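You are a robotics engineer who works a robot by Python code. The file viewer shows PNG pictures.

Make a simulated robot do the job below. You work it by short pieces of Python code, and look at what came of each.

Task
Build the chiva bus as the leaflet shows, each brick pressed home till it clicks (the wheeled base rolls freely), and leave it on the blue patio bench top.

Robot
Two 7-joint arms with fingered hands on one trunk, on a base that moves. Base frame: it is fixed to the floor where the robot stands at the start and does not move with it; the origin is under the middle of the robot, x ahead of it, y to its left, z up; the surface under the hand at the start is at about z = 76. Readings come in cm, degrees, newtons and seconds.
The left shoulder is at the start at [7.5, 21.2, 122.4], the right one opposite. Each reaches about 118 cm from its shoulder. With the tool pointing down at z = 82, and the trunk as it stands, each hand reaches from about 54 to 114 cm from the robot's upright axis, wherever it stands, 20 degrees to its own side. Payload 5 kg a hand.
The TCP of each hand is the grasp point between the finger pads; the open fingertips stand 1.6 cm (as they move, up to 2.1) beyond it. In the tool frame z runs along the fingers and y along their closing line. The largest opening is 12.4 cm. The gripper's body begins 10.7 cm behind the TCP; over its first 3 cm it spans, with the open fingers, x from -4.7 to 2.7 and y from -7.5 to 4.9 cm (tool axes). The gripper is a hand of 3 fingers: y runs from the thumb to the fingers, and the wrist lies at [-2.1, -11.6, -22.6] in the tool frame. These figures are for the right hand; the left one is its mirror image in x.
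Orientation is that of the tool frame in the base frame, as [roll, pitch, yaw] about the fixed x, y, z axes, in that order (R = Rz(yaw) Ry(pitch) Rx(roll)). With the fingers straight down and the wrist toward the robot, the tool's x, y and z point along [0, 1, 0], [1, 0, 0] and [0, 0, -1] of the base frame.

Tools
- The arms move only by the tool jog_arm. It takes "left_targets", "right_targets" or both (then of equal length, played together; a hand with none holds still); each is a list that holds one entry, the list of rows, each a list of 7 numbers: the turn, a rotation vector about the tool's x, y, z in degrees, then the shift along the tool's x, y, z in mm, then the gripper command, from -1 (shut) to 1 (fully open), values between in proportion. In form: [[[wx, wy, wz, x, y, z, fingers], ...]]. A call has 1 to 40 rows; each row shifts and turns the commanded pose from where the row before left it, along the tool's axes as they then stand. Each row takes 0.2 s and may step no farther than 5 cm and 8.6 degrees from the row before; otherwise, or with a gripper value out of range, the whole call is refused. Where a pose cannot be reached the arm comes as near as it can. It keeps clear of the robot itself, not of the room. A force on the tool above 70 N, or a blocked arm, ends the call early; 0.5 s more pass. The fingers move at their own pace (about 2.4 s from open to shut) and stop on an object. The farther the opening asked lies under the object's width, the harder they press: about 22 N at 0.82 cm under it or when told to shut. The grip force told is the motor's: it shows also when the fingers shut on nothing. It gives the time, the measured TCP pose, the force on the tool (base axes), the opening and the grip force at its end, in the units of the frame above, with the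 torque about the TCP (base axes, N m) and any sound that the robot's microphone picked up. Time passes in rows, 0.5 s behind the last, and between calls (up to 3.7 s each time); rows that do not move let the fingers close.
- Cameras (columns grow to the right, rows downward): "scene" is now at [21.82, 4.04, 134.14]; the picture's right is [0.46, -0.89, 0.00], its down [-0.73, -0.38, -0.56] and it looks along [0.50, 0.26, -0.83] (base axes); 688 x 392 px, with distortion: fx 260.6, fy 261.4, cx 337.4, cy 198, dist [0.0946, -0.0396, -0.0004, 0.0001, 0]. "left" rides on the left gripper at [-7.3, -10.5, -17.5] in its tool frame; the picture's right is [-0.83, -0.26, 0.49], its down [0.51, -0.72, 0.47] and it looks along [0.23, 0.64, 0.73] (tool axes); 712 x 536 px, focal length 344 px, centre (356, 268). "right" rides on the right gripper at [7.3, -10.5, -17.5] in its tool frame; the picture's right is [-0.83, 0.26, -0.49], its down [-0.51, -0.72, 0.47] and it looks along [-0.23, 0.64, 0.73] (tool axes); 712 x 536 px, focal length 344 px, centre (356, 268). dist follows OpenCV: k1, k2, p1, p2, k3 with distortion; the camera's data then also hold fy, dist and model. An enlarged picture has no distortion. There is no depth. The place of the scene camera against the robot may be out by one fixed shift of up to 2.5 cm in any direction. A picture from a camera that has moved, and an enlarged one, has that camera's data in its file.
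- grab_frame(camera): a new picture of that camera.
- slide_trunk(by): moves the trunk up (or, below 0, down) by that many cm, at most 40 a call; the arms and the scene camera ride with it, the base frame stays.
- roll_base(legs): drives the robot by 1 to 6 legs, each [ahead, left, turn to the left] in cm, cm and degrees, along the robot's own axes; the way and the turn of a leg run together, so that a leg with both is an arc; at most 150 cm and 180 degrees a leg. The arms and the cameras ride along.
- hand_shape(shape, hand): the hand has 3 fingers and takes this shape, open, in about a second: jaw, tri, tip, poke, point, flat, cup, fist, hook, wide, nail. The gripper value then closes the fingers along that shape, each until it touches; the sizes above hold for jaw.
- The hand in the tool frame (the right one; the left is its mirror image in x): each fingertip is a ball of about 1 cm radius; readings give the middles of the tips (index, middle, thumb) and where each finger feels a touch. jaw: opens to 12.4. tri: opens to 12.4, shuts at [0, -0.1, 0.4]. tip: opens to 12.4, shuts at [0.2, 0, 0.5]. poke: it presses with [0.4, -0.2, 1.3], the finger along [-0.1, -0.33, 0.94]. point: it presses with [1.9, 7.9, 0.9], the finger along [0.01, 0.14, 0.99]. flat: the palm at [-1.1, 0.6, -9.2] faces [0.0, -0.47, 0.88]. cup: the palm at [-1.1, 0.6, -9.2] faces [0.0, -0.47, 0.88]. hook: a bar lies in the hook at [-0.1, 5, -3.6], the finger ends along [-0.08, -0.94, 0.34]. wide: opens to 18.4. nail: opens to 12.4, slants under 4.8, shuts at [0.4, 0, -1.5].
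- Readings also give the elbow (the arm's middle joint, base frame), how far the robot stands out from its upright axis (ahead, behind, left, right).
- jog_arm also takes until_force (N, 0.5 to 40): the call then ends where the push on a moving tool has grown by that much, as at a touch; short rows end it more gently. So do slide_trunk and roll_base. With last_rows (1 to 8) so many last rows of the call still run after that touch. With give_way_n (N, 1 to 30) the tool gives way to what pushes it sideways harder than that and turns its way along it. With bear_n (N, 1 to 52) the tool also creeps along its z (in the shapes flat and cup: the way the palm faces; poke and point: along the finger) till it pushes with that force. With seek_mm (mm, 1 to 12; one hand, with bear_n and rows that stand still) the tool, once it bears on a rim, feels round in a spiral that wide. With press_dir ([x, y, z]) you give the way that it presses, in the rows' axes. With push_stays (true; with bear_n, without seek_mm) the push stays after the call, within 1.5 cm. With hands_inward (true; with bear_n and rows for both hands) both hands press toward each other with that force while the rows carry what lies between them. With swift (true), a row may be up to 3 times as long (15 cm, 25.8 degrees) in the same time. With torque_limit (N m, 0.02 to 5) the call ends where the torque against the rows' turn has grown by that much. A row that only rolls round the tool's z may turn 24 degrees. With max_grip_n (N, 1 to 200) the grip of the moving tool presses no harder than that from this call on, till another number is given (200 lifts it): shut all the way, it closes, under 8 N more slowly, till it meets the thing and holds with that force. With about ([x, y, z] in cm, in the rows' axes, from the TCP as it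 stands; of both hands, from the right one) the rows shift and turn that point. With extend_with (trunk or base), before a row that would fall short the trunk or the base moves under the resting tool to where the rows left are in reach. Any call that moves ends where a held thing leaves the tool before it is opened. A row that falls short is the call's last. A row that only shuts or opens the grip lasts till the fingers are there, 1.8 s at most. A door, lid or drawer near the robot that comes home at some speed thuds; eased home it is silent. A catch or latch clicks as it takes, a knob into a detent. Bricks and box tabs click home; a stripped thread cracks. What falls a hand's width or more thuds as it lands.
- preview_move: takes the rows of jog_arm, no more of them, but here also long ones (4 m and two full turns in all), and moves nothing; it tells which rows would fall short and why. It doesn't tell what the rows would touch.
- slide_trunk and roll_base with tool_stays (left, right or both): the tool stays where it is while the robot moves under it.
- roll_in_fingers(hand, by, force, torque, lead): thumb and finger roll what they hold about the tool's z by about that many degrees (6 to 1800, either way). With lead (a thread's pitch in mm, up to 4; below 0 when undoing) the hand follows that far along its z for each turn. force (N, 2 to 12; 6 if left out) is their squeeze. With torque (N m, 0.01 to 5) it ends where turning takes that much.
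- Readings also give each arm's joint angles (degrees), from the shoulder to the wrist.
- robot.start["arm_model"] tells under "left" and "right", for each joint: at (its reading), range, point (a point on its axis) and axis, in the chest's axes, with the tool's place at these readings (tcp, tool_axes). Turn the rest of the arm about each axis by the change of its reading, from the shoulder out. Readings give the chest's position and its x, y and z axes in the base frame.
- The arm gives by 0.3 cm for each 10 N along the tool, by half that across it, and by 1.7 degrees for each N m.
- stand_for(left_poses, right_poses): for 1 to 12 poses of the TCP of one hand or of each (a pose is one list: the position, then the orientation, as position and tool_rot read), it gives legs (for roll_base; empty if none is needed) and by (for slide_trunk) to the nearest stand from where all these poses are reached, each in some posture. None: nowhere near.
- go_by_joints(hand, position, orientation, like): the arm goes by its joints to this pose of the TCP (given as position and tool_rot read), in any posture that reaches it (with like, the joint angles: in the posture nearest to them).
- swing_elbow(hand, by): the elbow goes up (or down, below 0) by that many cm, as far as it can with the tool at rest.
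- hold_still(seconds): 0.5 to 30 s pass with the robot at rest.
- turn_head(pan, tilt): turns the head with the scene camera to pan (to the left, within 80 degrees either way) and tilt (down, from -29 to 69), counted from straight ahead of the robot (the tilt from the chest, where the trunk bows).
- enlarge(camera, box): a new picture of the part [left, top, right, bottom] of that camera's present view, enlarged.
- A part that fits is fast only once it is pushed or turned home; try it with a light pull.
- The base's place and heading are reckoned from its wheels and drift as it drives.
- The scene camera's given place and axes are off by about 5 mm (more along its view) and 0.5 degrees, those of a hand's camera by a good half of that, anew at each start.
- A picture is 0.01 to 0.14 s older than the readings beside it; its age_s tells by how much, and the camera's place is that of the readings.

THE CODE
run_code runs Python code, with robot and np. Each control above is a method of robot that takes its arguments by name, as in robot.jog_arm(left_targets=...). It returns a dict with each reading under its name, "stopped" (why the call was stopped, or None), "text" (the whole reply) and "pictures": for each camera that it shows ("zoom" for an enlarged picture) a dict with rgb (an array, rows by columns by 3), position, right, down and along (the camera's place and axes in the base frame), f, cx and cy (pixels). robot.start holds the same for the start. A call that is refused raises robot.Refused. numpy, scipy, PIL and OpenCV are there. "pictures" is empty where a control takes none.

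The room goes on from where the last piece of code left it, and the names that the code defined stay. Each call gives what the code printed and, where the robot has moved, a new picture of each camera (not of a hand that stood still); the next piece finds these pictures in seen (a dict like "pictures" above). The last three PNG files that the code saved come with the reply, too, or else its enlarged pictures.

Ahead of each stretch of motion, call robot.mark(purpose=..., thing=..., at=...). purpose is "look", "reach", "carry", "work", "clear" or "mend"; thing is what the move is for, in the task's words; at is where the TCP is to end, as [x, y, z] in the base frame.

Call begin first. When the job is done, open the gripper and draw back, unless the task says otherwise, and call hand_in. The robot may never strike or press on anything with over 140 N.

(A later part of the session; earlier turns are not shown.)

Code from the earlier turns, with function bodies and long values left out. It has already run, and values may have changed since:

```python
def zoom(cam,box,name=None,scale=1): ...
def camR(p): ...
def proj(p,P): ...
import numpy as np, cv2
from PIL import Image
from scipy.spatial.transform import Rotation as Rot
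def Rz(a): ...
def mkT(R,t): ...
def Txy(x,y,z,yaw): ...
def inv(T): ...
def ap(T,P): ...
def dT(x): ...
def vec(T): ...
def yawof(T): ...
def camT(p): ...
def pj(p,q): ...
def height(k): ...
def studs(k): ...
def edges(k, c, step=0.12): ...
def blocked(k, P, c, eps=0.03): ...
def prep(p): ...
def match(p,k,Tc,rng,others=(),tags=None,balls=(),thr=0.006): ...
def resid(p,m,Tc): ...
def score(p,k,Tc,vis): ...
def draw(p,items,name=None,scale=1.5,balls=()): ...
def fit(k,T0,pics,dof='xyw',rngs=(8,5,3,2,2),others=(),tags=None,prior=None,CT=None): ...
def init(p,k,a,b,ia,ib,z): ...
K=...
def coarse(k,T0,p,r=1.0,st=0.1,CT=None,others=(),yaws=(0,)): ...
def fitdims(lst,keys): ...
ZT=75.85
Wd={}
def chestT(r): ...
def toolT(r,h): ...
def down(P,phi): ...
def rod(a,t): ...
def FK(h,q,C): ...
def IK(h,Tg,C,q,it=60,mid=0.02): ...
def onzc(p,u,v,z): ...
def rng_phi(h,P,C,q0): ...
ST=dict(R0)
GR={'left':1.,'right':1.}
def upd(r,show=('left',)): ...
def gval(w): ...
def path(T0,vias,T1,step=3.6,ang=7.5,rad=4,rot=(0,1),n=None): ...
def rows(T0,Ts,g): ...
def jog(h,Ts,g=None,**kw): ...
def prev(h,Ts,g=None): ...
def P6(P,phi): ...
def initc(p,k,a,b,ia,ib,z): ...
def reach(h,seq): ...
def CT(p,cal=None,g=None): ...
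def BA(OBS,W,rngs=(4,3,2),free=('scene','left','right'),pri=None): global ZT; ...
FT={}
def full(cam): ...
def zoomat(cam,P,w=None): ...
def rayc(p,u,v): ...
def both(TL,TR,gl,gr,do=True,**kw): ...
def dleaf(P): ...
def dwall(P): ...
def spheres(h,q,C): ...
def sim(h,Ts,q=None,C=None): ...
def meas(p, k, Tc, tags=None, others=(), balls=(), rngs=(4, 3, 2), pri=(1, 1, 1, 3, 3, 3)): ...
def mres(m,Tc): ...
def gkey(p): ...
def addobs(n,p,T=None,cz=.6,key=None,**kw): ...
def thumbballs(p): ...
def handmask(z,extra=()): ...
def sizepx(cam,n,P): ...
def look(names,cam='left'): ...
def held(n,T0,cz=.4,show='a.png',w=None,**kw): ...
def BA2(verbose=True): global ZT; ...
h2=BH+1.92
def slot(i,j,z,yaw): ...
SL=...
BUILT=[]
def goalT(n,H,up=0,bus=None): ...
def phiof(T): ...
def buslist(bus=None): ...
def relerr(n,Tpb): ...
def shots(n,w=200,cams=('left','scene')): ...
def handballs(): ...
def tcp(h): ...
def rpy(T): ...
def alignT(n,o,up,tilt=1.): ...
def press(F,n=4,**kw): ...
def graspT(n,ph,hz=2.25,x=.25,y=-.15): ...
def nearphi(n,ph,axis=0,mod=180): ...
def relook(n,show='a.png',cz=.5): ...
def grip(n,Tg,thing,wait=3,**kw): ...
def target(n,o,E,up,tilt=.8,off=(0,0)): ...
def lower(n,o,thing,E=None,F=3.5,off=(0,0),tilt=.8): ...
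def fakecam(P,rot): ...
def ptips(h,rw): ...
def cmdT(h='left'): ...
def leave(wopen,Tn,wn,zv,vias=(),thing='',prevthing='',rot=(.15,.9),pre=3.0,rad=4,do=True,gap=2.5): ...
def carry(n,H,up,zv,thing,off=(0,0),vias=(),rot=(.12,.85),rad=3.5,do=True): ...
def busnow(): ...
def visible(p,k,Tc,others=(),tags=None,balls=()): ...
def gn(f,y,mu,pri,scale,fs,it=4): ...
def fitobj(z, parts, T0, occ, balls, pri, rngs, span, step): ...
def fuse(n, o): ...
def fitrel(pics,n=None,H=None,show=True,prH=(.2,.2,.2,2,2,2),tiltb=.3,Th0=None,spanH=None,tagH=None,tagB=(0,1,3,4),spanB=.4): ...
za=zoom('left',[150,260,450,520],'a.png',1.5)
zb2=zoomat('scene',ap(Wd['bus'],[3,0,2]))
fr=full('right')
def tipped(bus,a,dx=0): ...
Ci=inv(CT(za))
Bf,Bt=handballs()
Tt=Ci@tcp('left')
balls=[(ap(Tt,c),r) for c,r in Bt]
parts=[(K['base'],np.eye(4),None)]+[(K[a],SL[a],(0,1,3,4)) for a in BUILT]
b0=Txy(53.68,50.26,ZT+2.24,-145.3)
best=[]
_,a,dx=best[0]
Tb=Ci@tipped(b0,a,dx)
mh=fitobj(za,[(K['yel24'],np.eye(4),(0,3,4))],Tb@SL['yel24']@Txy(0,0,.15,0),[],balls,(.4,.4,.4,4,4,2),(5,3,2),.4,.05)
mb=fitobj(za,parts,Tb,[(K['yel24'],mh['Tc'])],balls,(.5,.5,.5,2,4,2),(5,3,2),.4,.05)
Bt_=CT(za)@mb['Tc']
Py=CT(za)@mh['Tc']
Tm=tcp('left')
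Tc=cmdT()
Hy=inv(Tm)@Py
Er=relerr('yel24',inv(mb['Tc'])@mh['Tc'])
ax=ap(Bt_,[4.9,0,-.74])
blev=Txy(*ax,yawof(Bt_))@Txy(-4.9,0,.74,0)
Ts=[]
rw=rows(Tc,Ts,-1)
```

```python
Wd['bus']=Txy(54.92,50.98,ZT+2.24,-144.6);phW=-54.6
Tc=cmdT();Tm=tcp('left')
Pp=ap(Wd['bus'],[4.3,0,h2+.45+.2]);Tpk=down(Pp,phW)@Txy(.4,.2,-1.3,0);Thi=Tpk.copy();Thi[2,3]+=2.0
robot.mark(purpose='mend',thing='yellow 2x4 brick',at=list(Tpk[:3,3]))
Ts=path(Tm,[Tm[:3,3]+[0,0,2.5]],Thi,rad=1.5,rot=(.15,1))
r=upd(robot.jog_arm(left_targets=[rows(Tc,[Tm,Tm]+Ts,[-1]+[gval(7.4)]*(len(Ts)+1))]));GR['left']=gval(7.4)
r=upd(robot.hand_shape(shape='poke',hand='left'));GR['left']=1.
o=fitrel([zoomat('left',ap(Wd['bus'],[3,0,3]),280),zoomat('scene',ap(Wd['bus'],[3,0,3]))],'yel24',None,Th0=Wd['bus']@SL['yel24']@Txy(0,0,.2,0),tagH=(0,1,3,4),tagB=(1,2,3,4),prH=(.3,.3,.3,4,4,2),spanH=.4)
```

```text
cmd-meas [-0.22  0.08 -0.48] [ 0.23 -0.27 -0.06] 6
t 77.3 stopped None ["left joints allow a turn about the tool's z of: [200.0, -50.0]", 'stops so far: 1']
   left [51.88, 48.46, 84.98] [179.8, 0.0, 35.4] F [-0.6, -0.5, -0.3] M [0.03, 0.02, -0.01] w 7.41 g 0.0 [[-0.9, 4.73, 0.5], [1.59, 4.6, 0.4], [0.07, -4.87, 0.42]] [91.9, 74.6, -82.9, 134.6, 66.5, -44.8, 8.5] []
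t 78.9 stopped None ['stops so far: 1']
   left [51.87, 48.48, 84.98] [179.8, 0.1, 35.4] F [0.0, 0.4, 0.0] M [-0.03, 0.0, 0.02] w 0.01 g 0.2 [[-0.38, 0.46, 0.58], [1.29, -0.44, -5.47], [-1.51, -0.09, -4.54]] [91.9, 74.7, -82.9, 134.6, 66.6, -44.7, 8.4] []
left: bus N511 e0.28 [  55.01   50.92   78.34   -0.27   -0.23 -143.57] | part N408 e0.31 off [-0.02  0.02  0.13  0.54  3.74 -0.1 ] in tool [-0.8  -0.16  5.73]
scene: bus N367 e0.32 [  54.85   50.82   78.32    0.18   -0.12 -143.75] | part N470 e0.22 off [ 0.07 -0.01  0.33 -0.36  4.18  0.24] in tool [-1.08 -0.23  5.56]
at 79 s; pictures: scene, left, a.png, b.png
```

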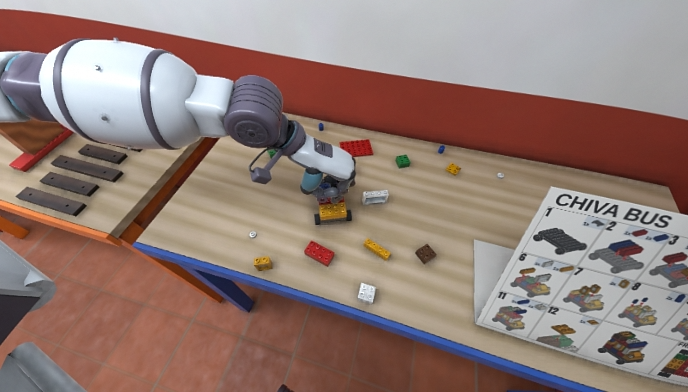

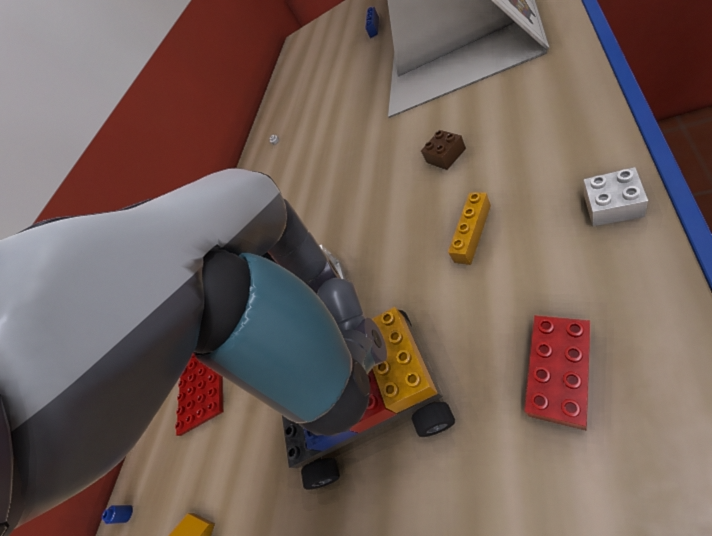

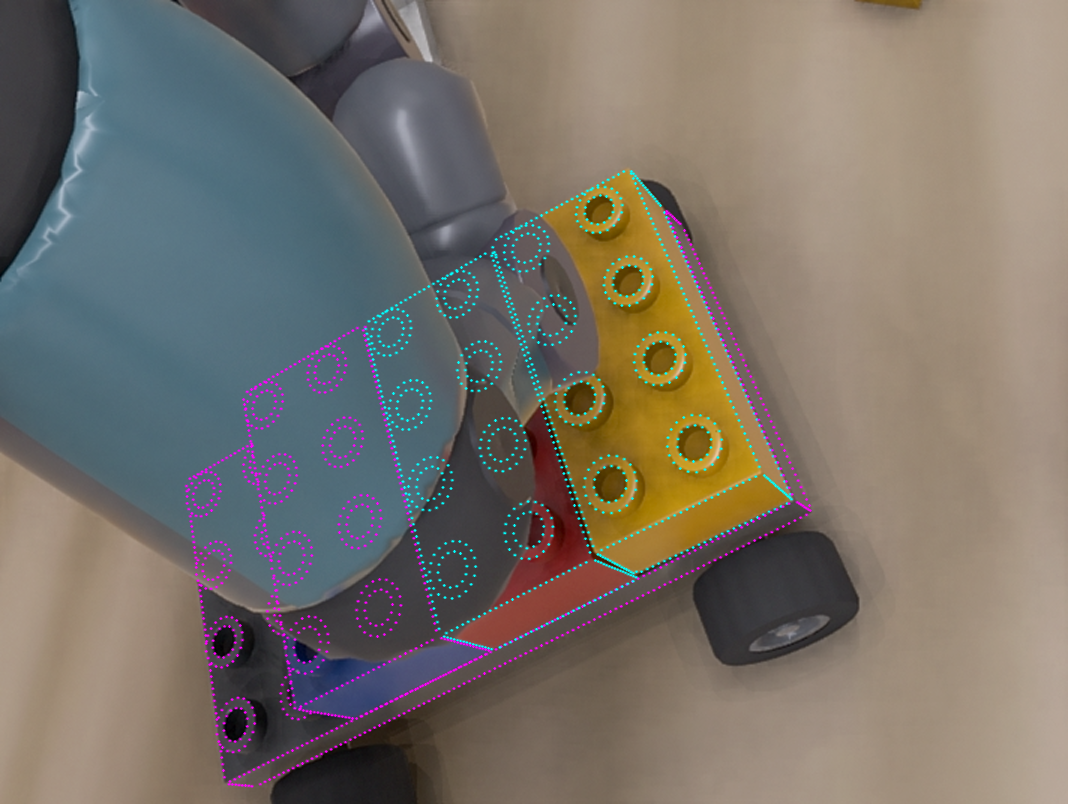

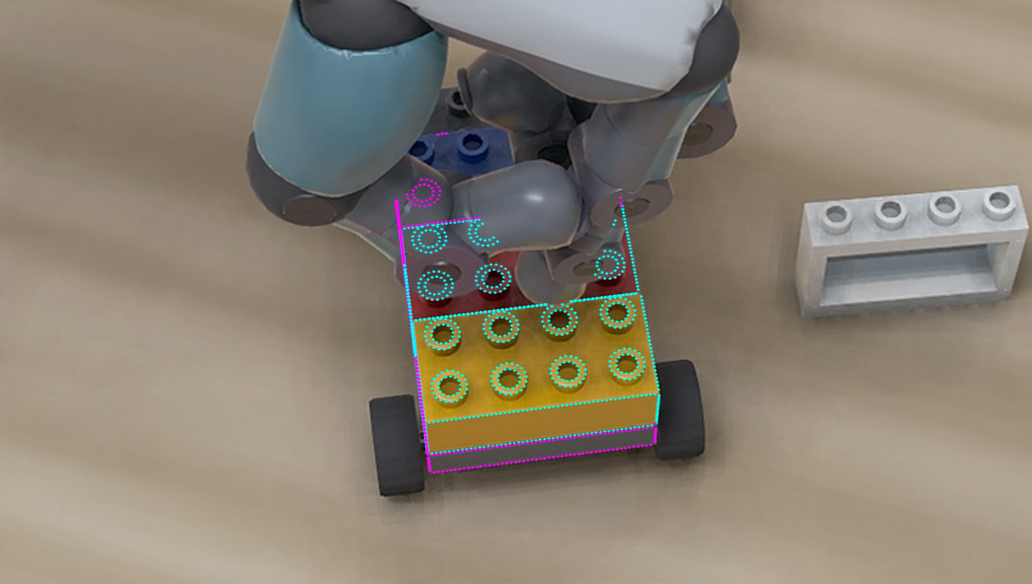

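```python
Wd['bus']=Txy(54.95,50.88,ZT+2.24,-143.65)
def pokeT(P,ph): return down(P,ph)@Txy(.38,-.3,-1.4,0)
def touchbus():
    t=ST.get('left_touch') or [];return [None if a is None else ap(inv(Wd['bus'])@tcp('left'),a) for a in t]
Tpk=pokeT(ap(Wd['bus'],[4.2,0,h2+.45-.2]),-54.6)
robot.mark(purpose='work',thing='yellow 2x4 brick',at=list(Tpk[:3,3]))
Tc=cmdT();r=upd(robot.jog_arm(left_targets=[rows(Tc,path(Tc,[],Tpk,n=6),1)],until_force=3));print(touchbus())
tb=touchbus()
if tb and tb[0] is not None and 3.6<tb[0][0]<4.6:
    r=press(18,5,press_dir=[0,0,1]);print(touchbus())
o=fitrel([zoomat('left',ap(Wd['bus'],[3,0,3]),280),zoomat('scene',ap(Wd['bus'],[3,0,3]))],'yel24',None,Th0=Wd['bus']@SL['yel24']@Txy(0,0,.1,0),tagH=(0,1,3,4),tagB=(1,2,3,4),prH=(.3,.3,.3,4,4,2),spanH=.4)
```

```text
cmd-meas [-0.05  0.15 -0.18] [ 0.19  0.   -0.04] 5
t 80.9 stopped stopped in row 6 (left hand): the force on the tool changed by as much as was asked; the commanded pose now lies on the row's line, as far along as the tool got ["left joints allow a turn about the tool's z of: [200.0, -130.0]", 'stops so far: 1', "stopped in row 6 (left hand): the force on the tool changed by as much as was asked; the commanded pose now lies on the row's line, as far along as the tool got"]
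   left [51.76, 48.76, 82.88] [179.8, 0.1, 35.4] F [0.1, 0.4, 1.0] M [-0.01, 0.02, -0.01] w 0.01 g 0.1 [[-0.42, 0.09, 0.41], [1.3, -0.35, -5.65], [-0.83, -0.53, -4.91]] [89.8, 74.5, -83.6, 133.6, 64.5, -43.0, 8.2] [('left_touch', [[-0.35, -0.03, 1.15], None, None])]
[array([ 4.26, -0.25,  3.69]), None, None]
t 82.4 stopped None ["left joints allow a turn about the tool's z of: [200.0, -130.0]", 'stops so far: 1']
   left [51.48, 48.82, 82.57] [179.6, 0.0, 35.3] F [-1.0, 0.3, 15.7] M [-0.09, 0.09, -0.02] w 0.01 g 0.0 [[-0.53, -0.14, 0.29], [1.3, -0.35, -5.65], [-0.73, -0.51, -4.91]] [89.3, 74.4, -83.5, 133.2, 64.3, -42.4, 8.0] [('left_touch', [[-0.54, 0.0, 1.18], None, None])]
[array([ 4.35, -0.14,  3.43]), None, None]
left: bus N290 e0.23 [  54.97   50.94   78.25   -0.37    0.16 -143.45] | part N393 e0.35 off [-0.01  0.    0.13  0.82  0.81 -0.15] in tool [-0.93  0.12  3.42]
scene: bus N280 e0.29 [  54.71   50.71   78.32    0.08   -0.2  -143.71] | part N401 e0.22 off [ 0.12 -0.02  0.28 -0.35 -0.26  0.29] in tool [-1.39  0.1   3.17]
at 83 s; pictures: scene, left, a.png, b.png
```

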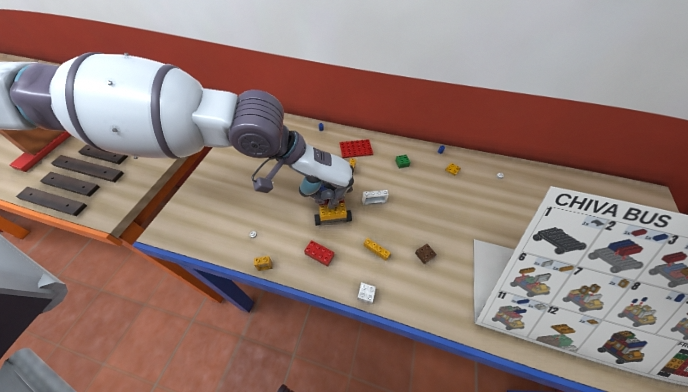

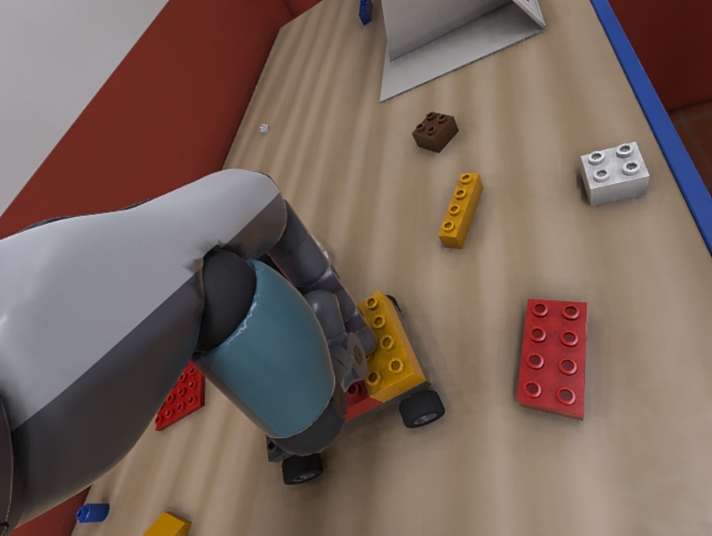

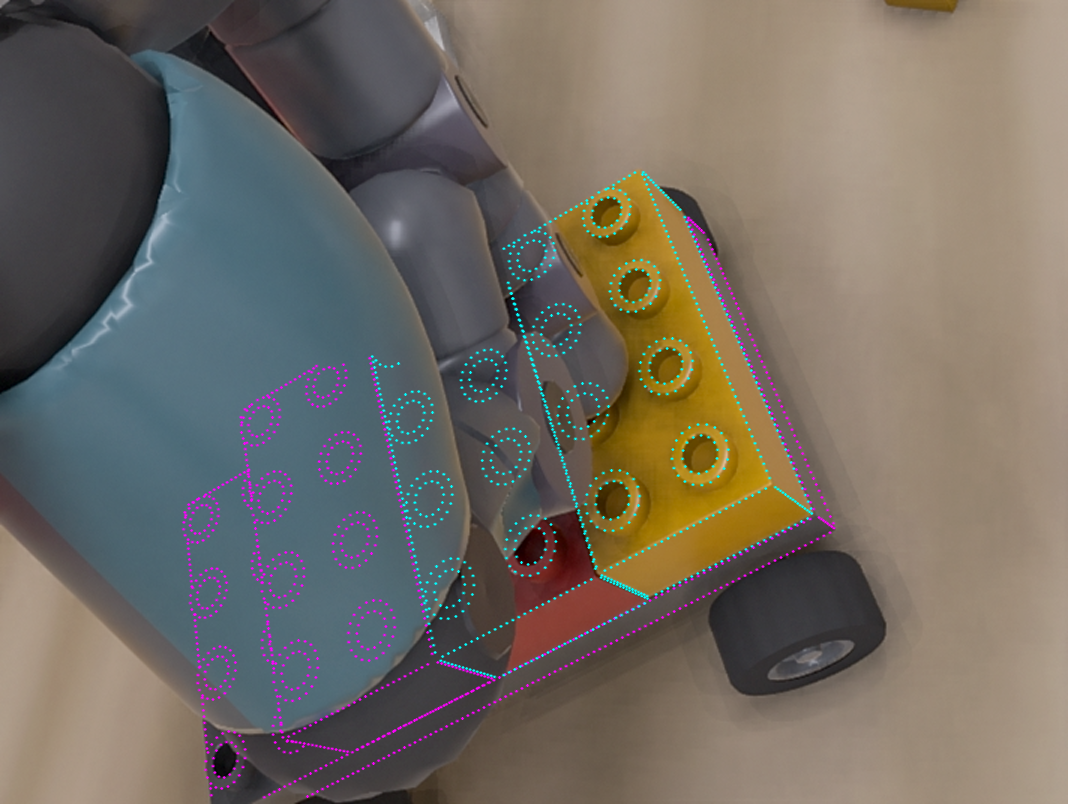

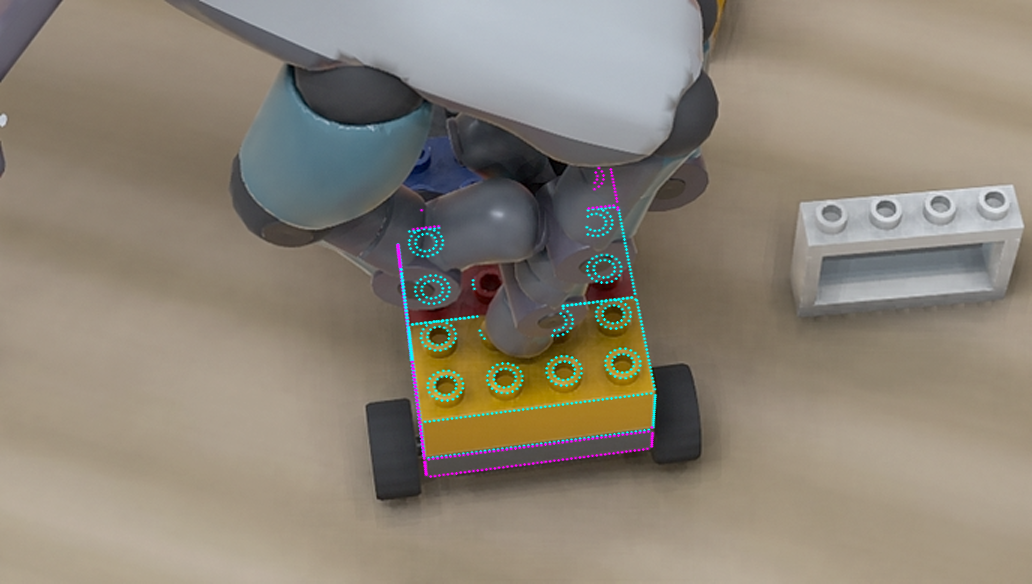

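```python
r=press(29,5,press_dir=[0,0,1]);print(touchbus())
def chk(n,up=.05,show=True,P=None):
    P=ap(Wd['bus']@SL[n],[0,0,1.5]) if P is None else P
    zz=zoomat('left',P,280)
    if ST['left_shape']!='poke':handmask(zz)
    return fitrel([zz,zoomat('scene',P)],n,None,Th0=Wd['bus']@SL[n]@Txy(0,0,up,0),tagH=(0,1,3,4),tagB=(1,2,3,4),prH=(.3,.3,.3,4,4,2),spanH=.4,show=show)
o=chk('yel24')
```

```text
t 83.7 stopped None ["left joints allow a turn about the tool's z of: [200.0, -130.0]", 'heard: click', 'stops so far: 1']
   left [51.76, 48.55, 82.55] [179.3, 0.1, 35.4] F [0.7, -0.7, 29.6] M [-0.2, 0.11, 0.02] w 0.01 g 0.1 [[-0.53, -0.14, 0.29], [1.3, -0.35, -5.65], [-0.83, -0.4, -5.04]] [89.0, 74.2, -83.5, 133.1, 64.2, -42.1, 8.0] [('left_touch', [[-0.73, 0.19, 1.35], None, None])]
[array([4.6 , 0.32, 3.07]), None, None]
left: bus N287 e0.27 [  54.98   50.85   78.17   -0.3     0.34 -143.42] | part N393 e0.33 off [-0.02  0.01  0.02  0.62  0.01 -0.27] in tool [-0.93 -0.07  3.42]
scene: bus N251 e0.30 [  54.84   50.82   78.09   -0.12    0.19 -143.63] | part N404 e0.21 off [ 0.25 -0.04  0.46 -0.08  0.12  0.2 ] in tool [-1.32 -0.18  3.05]
at 84 s; pictures: scene, a.png, b.png
```

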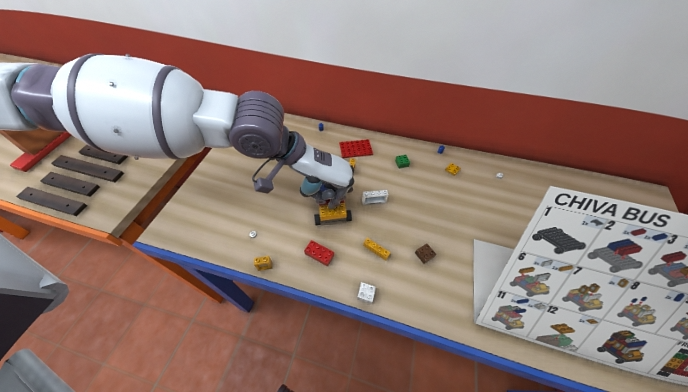

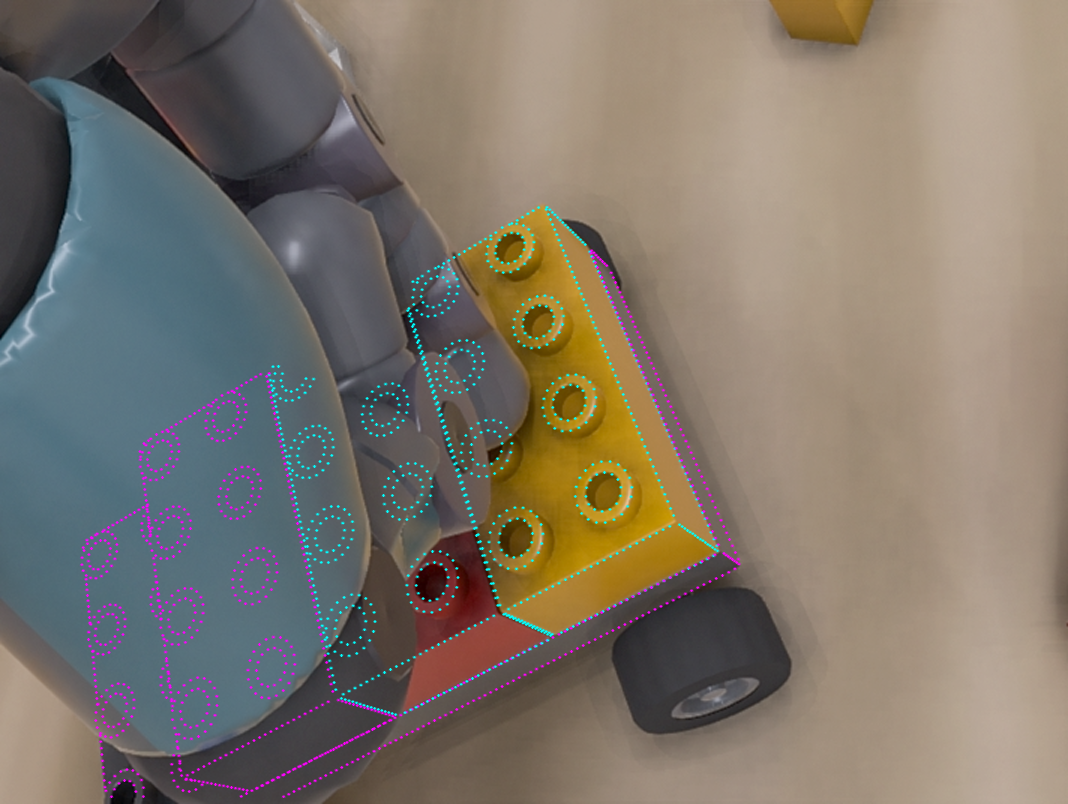

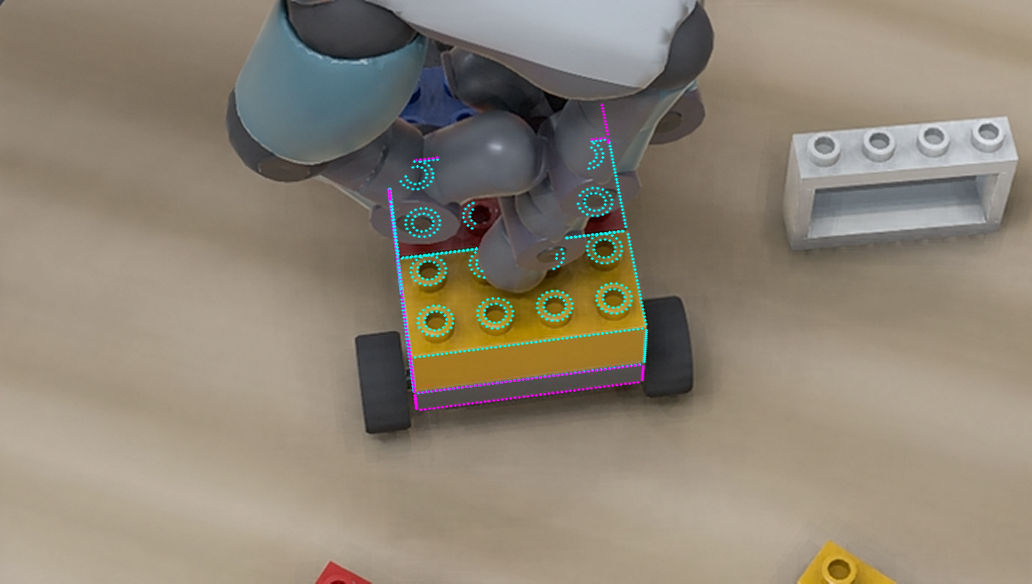

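```python
BUILT.append('yel24')
def shape(s):
    r=upd(robot.hand_shape(shape=s,hand='left'));GR['left']=1.;return r
Tg=graspT('red24a',nearphi('red24a',-90),x=.28)
leave(None,Tg,12.4,ZT+9.5,thing='red 2x4 brick',pre=4.2,rad=3)
shape('jaw');dz=relook('red24a');busnow()
```

```text
cmd-meas [-0.19  0.35 -1.35] [ 0.59  0.02 -0.04] 5
left leaf (30.3, 'hand', 4) wall (30.7, 'palm', 0) err 0.0 q [ 84.  73. -86. 135.  84. -45. -38.] elbow [ 22.21  94.85 112.26]
t 85.9 stopped None ["left joints allow a turn about the tool's z of: [190.0, -20.0]", 'stops so far: 1']
   left [40.95, 46.04, 82.38] [-179.8, 0.0, -1.1] F [1.0, -0.1, -1.0] M [-0.03, -0.02, 0.0] w 0.01 g 0.1 [[-0.55, 0.13, 0.41], [1.3, -0.35, -5.65], [-0.83, -0.4, -5.04]] [90.1, 74.5, -86.6, 138.3, 87.4, -47.8, -35.3] []
  elbow [22.32, 95.41, 114.18] err [-0.09 -0.04  0.12]
t 86.8 stopped None ['stops so far: 1']
   left [40.96, 46.05, 82.37] [-179.8, 0.0, -1.1] F [-0.2, -0.3, -0.1] M [-0.02, -0.02, -0.02] w 11.65 g 0.0 [[-0.78, 7.0, 0.29], [1.66, 6.74, 0.66], [-0.06, -6.82, 0.35]] [90.2, 74.5, -86.6, 138.3, 87.4, -47.8, -35.3] []
red24a 503 0.24 moved [ 0.1   0.15 -0.01] -0.03
scene: bus N1100 e0.86 [  55.37   51.04   78.14   -0.08   -0.05 -142.82]
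bus [55.37 51.04] -142.81588443486368
at 87 s; pictures: scene, left, a.png
```

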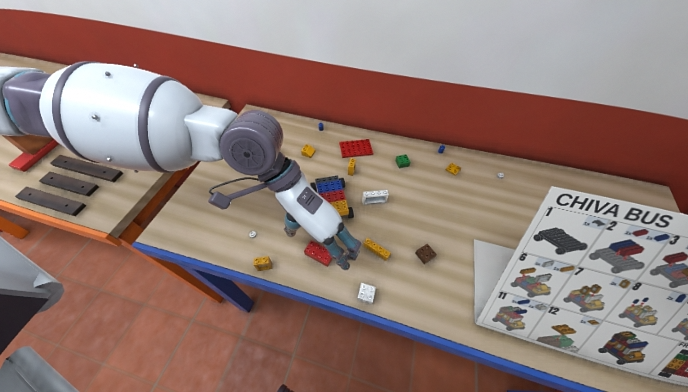

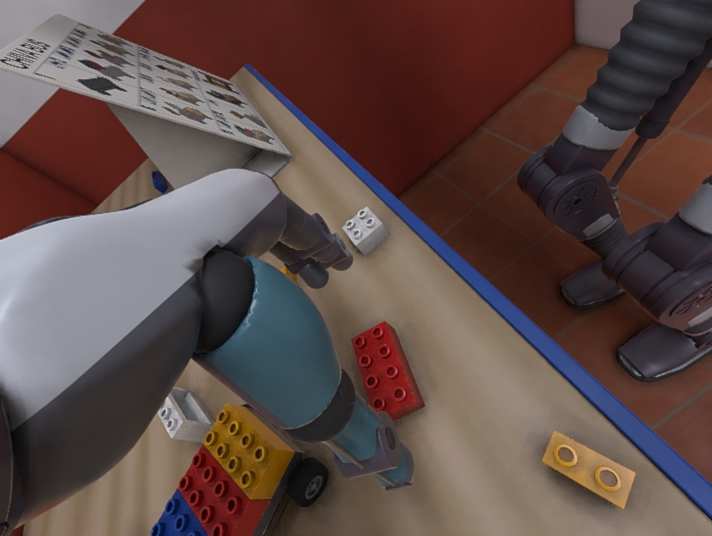

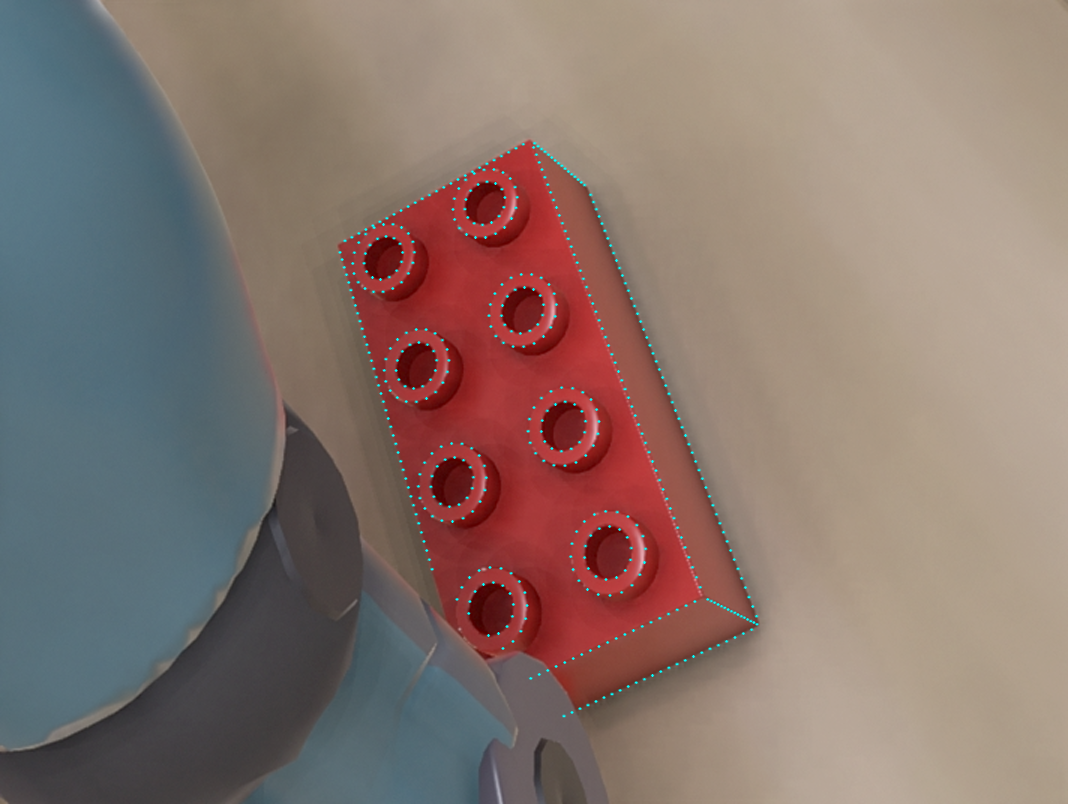

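```python
def findbus(z,span=4,show='a.png'):
    Ci=inv(CT(z));Bf,Bt=handballs();Tt=Ci@tcp('left');balls=[(ap(Tt,c),r) for c,r in Bf+Bt];b0=Wd['bus']
    parts=[(K['base'],np.eye(4),(0,1,2,3,4))]+[(K[a],SL[a],(0,1,3,4)) for a in BUILT]
    vs=[(k,S,[u[::3] for u in visible(z,k,Ci@b0@S,[(k2,Ci@b0@S2) for j,(k2,S2,_) in enumerate(parts) if j!=i],tg,balls)]) for i,(k,S,tg) in enumerate(parts)];vs=[v for v in vs if len(v[2][0])>3]
    sc=lambda T:sum(score(z,k,Ci@T@S,v)*len(v[0]) for k,S,v in vs)
    c=sorted([(sc(b0@Txy(a,b,0,w)),a,b,w) for a in np.arange(-span,span+.01,.1) for b in np.arange(-.3,.31,.1) for w in(-1.2,0,1.2)],reverse=True)
    print([np.round(x,2) for x in c[:2]],[np.round(x,2) for x in c if abs(x[1]-c[0][1])>.6][:1]);Wd['bus']=b0@Txy(c[0][1],c[0][2],0,c[0][3])
    o=fitrel([z],show=bool(show),spanB=.15);b=o[0]['bus'];Wd['bus']=Txy(b[0,3],b[1,3],ZT+2.24,yawof(b))
    if z['cam']=='scene':
        C=CT(z)[:3,3];P=ap(b,[0,0,2]);P=C+(P-C)*(ZT+4.3-C[2])/(P[2]-C[2]);Wd['bus'][:2,3]=P[:2]
    print('bus',rpy(Wd['bus']));return o
def busnow(span=2.5,show=None): return findbus(zoomat('scene',Wd['bus'][:3,3]+[0,0,2.5]),span,show)
Wd['bus']=Txy(54.98,50.85,ZT+2.24,-143.5)
o=busnow(4,'a.png')
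```

```text
[array([170.78,  -0.5 ,   0.2 ,   1.2 ]), array([168.56,  -0.5 ,   0.1 ,   1.2 ])] [array([148.86,   1.3 ,   0.3 ,   1.2 ])]
scene: bus N1350 e0.30 [  55.44   50.95   78.21    0.02    0.08 -140.25]
bus [  55.45   50.95   78.13    0.      0.   -140.25]
at 87 s; pictures: a.png
```

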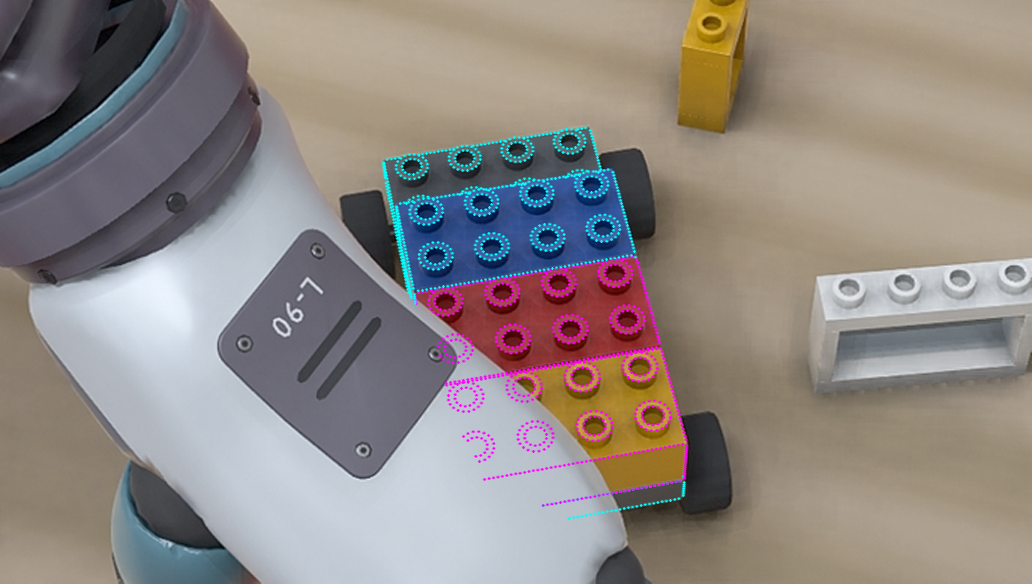

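```python
Tg=graspT('red24a',nearphi('red24a',-90),x=.28);GR['left']=gval(7.8)
def grip(n,Tg,thing,wait=3,pre=1,**kw):
    Tc=cmdT();Tm=tcp('left');Tg=Tg.copy();Tg[:3,3]+=.5*(Tc[:3,3]-Tm[:3,3])
    Ts=path(Tc,[],Tg,step=1.6)
    robot.mark(purpose='reach',thing=thing,at=[float(a) for a in Tg[:3,3]])
    rw=rows(Tc,Ts+[Tg]*(wait+pre),[GR['left']]*(len(Ts)+pre)+[-1]*wait);GR['left']=-1.
    return upd(robot.jog_arm(left_targets=[rw],**kw))
r=grip('red24a',Tg,'red 2x4 brick')
H=held('red24a',Wd['red24a'],show='c.png')
if ST['left_grip_force']>15 and abs(H[0,3]-.3)<.25:
    r=carry('red24a',H,1.2,ZT+9.6,'red 2x4 brick',off=(-.45,0),rad=2)
    o=fitrel(shots('red24a',280),'red24a',H,tagH=(0,1,3,4));E=fuse('red24a',o)
```

```text
cmd-meas [-0.02  0.   -0.05] [-0.21  0.03  0.35] 5
t 89.8 stopped None ["left joints allow a turn about the tool's z of: [210.0, -40.0]", 'stops so far: 1']
   left [41.09, 46.33, 77.98] [-179.8, 0.0, -1.1] F [0.7, 0.3, 0.0] M [0.01, 0.03, 0.01] w 5.71 g 22.0 [[-0.85, 3.83, 0.49], [1.59, 3.77, 0.39], [-0.09, -4.02, 0.35]] [85.4, 72.8, -88.6, 134.5, 83.7, -44.3, -37.7] [('left_touch', [[-0.91, 3.09, 0.53], [1.65, 3.12, 0.41], [0.05, -3.3, 0.3]])]
red24a N 329 e 0.29 world [41.42 46.36 76.  ] rpy [ -0.11  -0.32 -90.6 ] in tool [ 0.29 -0.12  2.09] sd [0.02 0.01 0.03 0.12 0.18 0.08]
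  cmd-meas [-0.01  0.08  0.02] [-0.2   0.01 -0.1 ] 5
left leaf (30.4, 'hand', 0) wall (22.5, 'palm', 9) err 0.0 q [ 88.  73. -79. 122.  74. -43.  -2.] elbow [ 23.25  94.94 114.08]
phi -50.84120281658185 11
t 92.4 stopped None ["left joints allow a turn about the tool's z of: [190.0, -150.0]", 'stops so far: 1']
   left [59.56, 53.92, 82.35] [-179.5, 0.0, 39.0] F [0.6, 1.0, -0.4] M [-0.01, 0.01, 0.03] w 5.67 g 22.9 [[-0.85, 3.83, 0.49], [1.59, 3.77, 0.39], [-0.09, -4.02, 0.35]] [90.7, 72.7, -82.0, 121.7, 74.4, -42.2, -1.9] [('left_touch', [[-0.9, 3.08, 0.42], [1.67, 3.06, 0.43], [-0.1, -3.25, 0.32]])]
  elbow [23.6, 94.84, 114.66] err [ 0.18 -0.08  0.17]
left: bus N1164 e0.30 [  55.43   50.99   78.34    0.2     0.13 -140.31] | part N277 e0.23 off [-0.5   0.2   1.16 -0.11 -0.21  0.08] in tool [ 0.26 -0.14  2.08]
scene: bus N1337 e0.35 [  55.44   50.94   78.22   -0.04    0.2  -140.24] | part N365 e0.17 off [-0.52  0.16  1.16 -0.13 -0.11 -0.04] in tool [ 0.26 -0.13  2.2 ]
fused [-0.48  0.16  1.22 -0.2  -0.18  0.09] sd [0.01 0.02 0.03 0.23 0.24 0.18] chi2 5.9
at 92 s; pictures: scene, left, c.png, a.png, b.png
```

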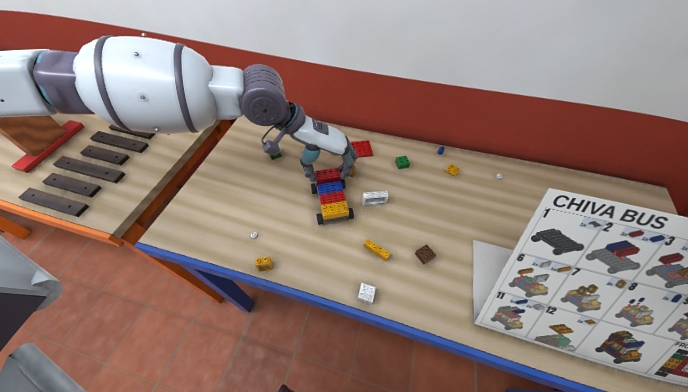

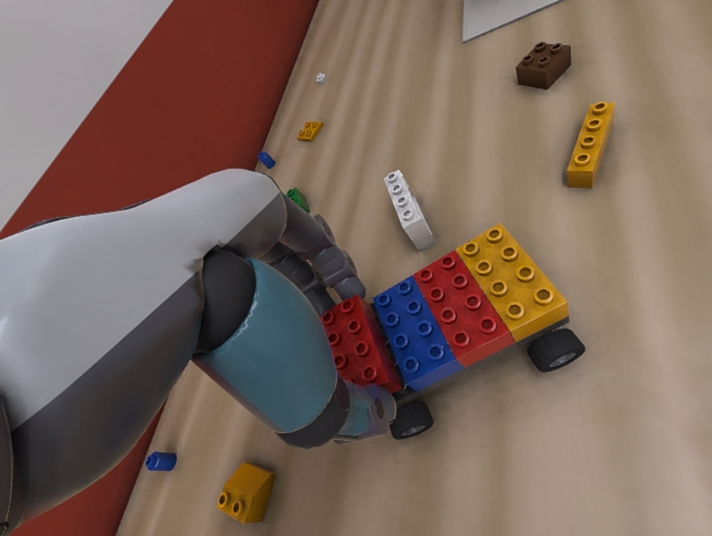

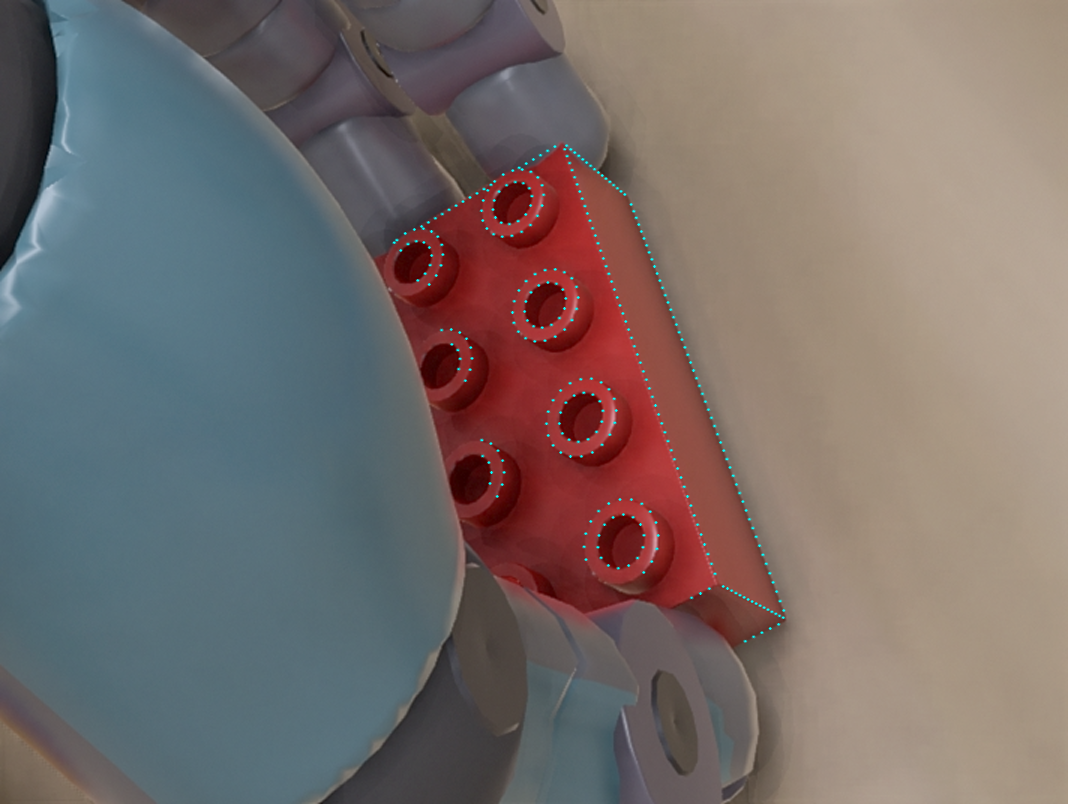

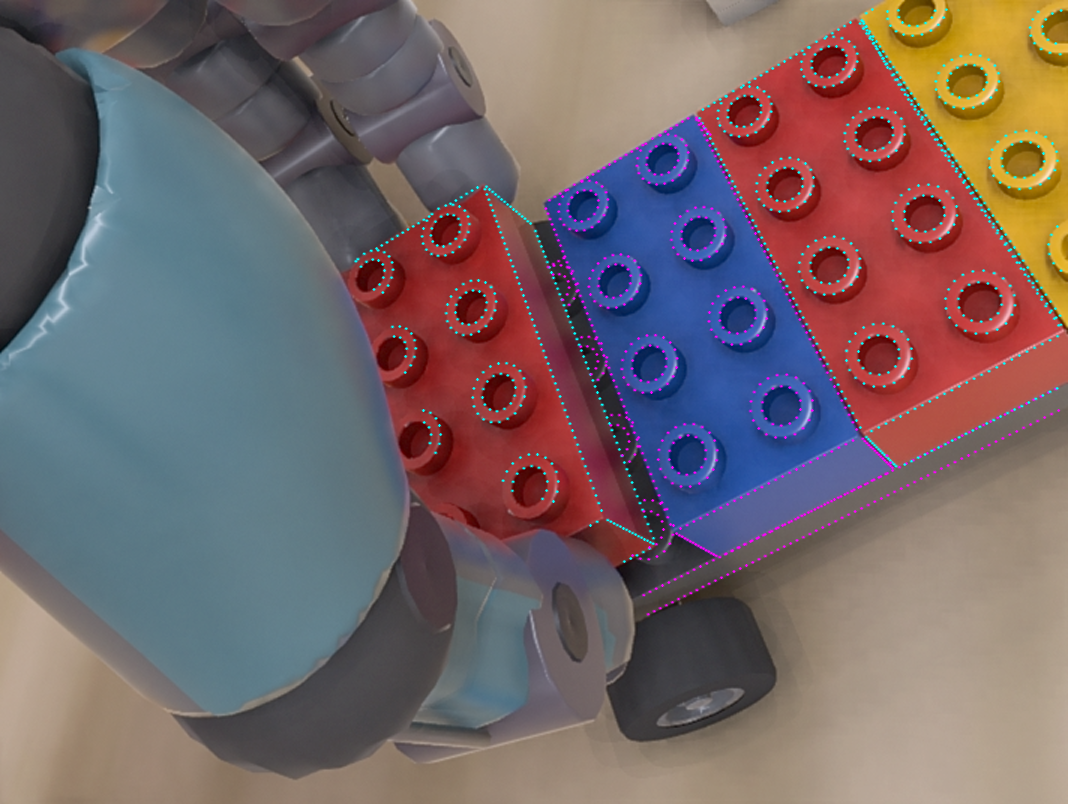

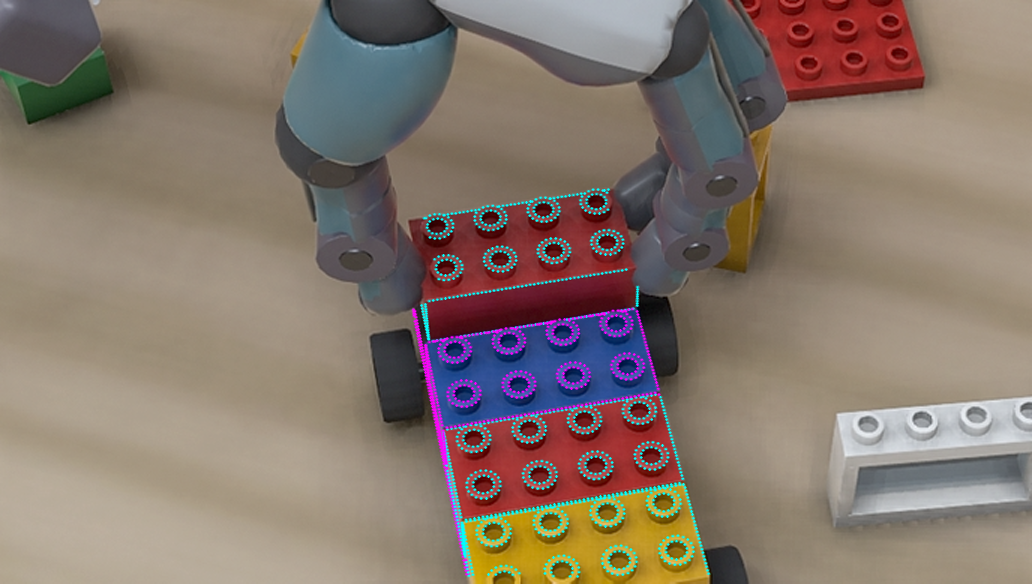

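```python
def lower(n,o,E,thing,F=3.5,off=(0,0),tilt=.8,end=-.05,top=.7):
    assert o[0]['chi']<45 and abs(E[0])<.9 and abs(E[1])<.9 and max(abs(E[3:5]))<6,'doubtful fit'
    Ta,H=target(n,o,E,min(top,E[2]),tilt,off);Tb_,_=target(n,o,E,end,tilt,off)
    b=o[0]['bus'];Wd['bus']=Txy(b[0,3],b[1,3],ZT+2.24,yawof(b))
    robot.mark(purpose='work',thing=thing,at=[float(a) for a in Tb_[:3,3]])
    r=jog('left',path(tcp('left'),[],Ta,n=2)+[Ta]+path(Ta,[],Tb_,n=4),until_force=F);return o[0]['H']
def state(n,H,show=False,w=280,**kw):
    o=fitrel(shots(n,w),n,H,tagH=kw.pop('tagH',(0,1,3,4)),show=show,**kw);return o,fuse(n,o)
H=lower('red24a',o,E,'red 2x4 brick',off=(-.02,0))
o,E=state('red24a',H)
if abs(E[0])<.09 and abs(E[1])<.09 and E[2]<.4:
    r=press(16,4);o,E=state('red24a',H,True)
```

```text
t 94.2 stopped stopped in row 6 (left hand): the force on the tool changed by as much as was asked; the commanded pose now lies on the row's line, as far along as the tool got ["left joints allow a turn about the tool's z of: [190.0, -150.0]", 'stops so far: 1', "stopped in row 6 (left hand): the force on the tool changed by as much as was asked; the commanded pose now lies on the row's line, as far along as the tool got"]
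   left [58.91, 53.82, 81.47] [-179.6, -0.1, 39.0] F [1.1, -0.9, 1.0] M [-0.01, -0.07, -0.01] w 5.64 g 21.8 [[-0.92, 3.72, 0.54], [1.47, 3.78, 0.43], [-0.09, -4.02, 0.35]] [89.6, 72.9, -82.2, 122.3, 72.8, -41.4, -1.0] [('left_touch', [[-0.91, 3.14, 0.49], [1.45, 3.11, 0.57], [-0.15, -3.3, 0.31]])]
left: bus N1061 e0.29 [  55.41   50.86   78.25    0.19    0.12 -140.19] | part N269 e0.22 off [-0.22 -0.08  0.35  0.   -0.25 -0.44] in tool [ 0.24 -0.15  2.07]
scene: bus N1250 e0.34 [  55.14   50.7    78.23   -0.13    0.18 -140.2 ] | part N355 e0.15 off [-0.35 -0.11  0.23 -0.27  0.23 -0.37] in tool [ 0.07 -0.21  2.2 ]
fused [-0.21 -0.12  0.39 -0.17 -0.11 -0.36] sd [0.02 0.02 0.03 0.24 0.26 0.18] chi2 10.4
at 94 s; pictures: scene, left, 485_zoom.png, 487_zoom.png
```

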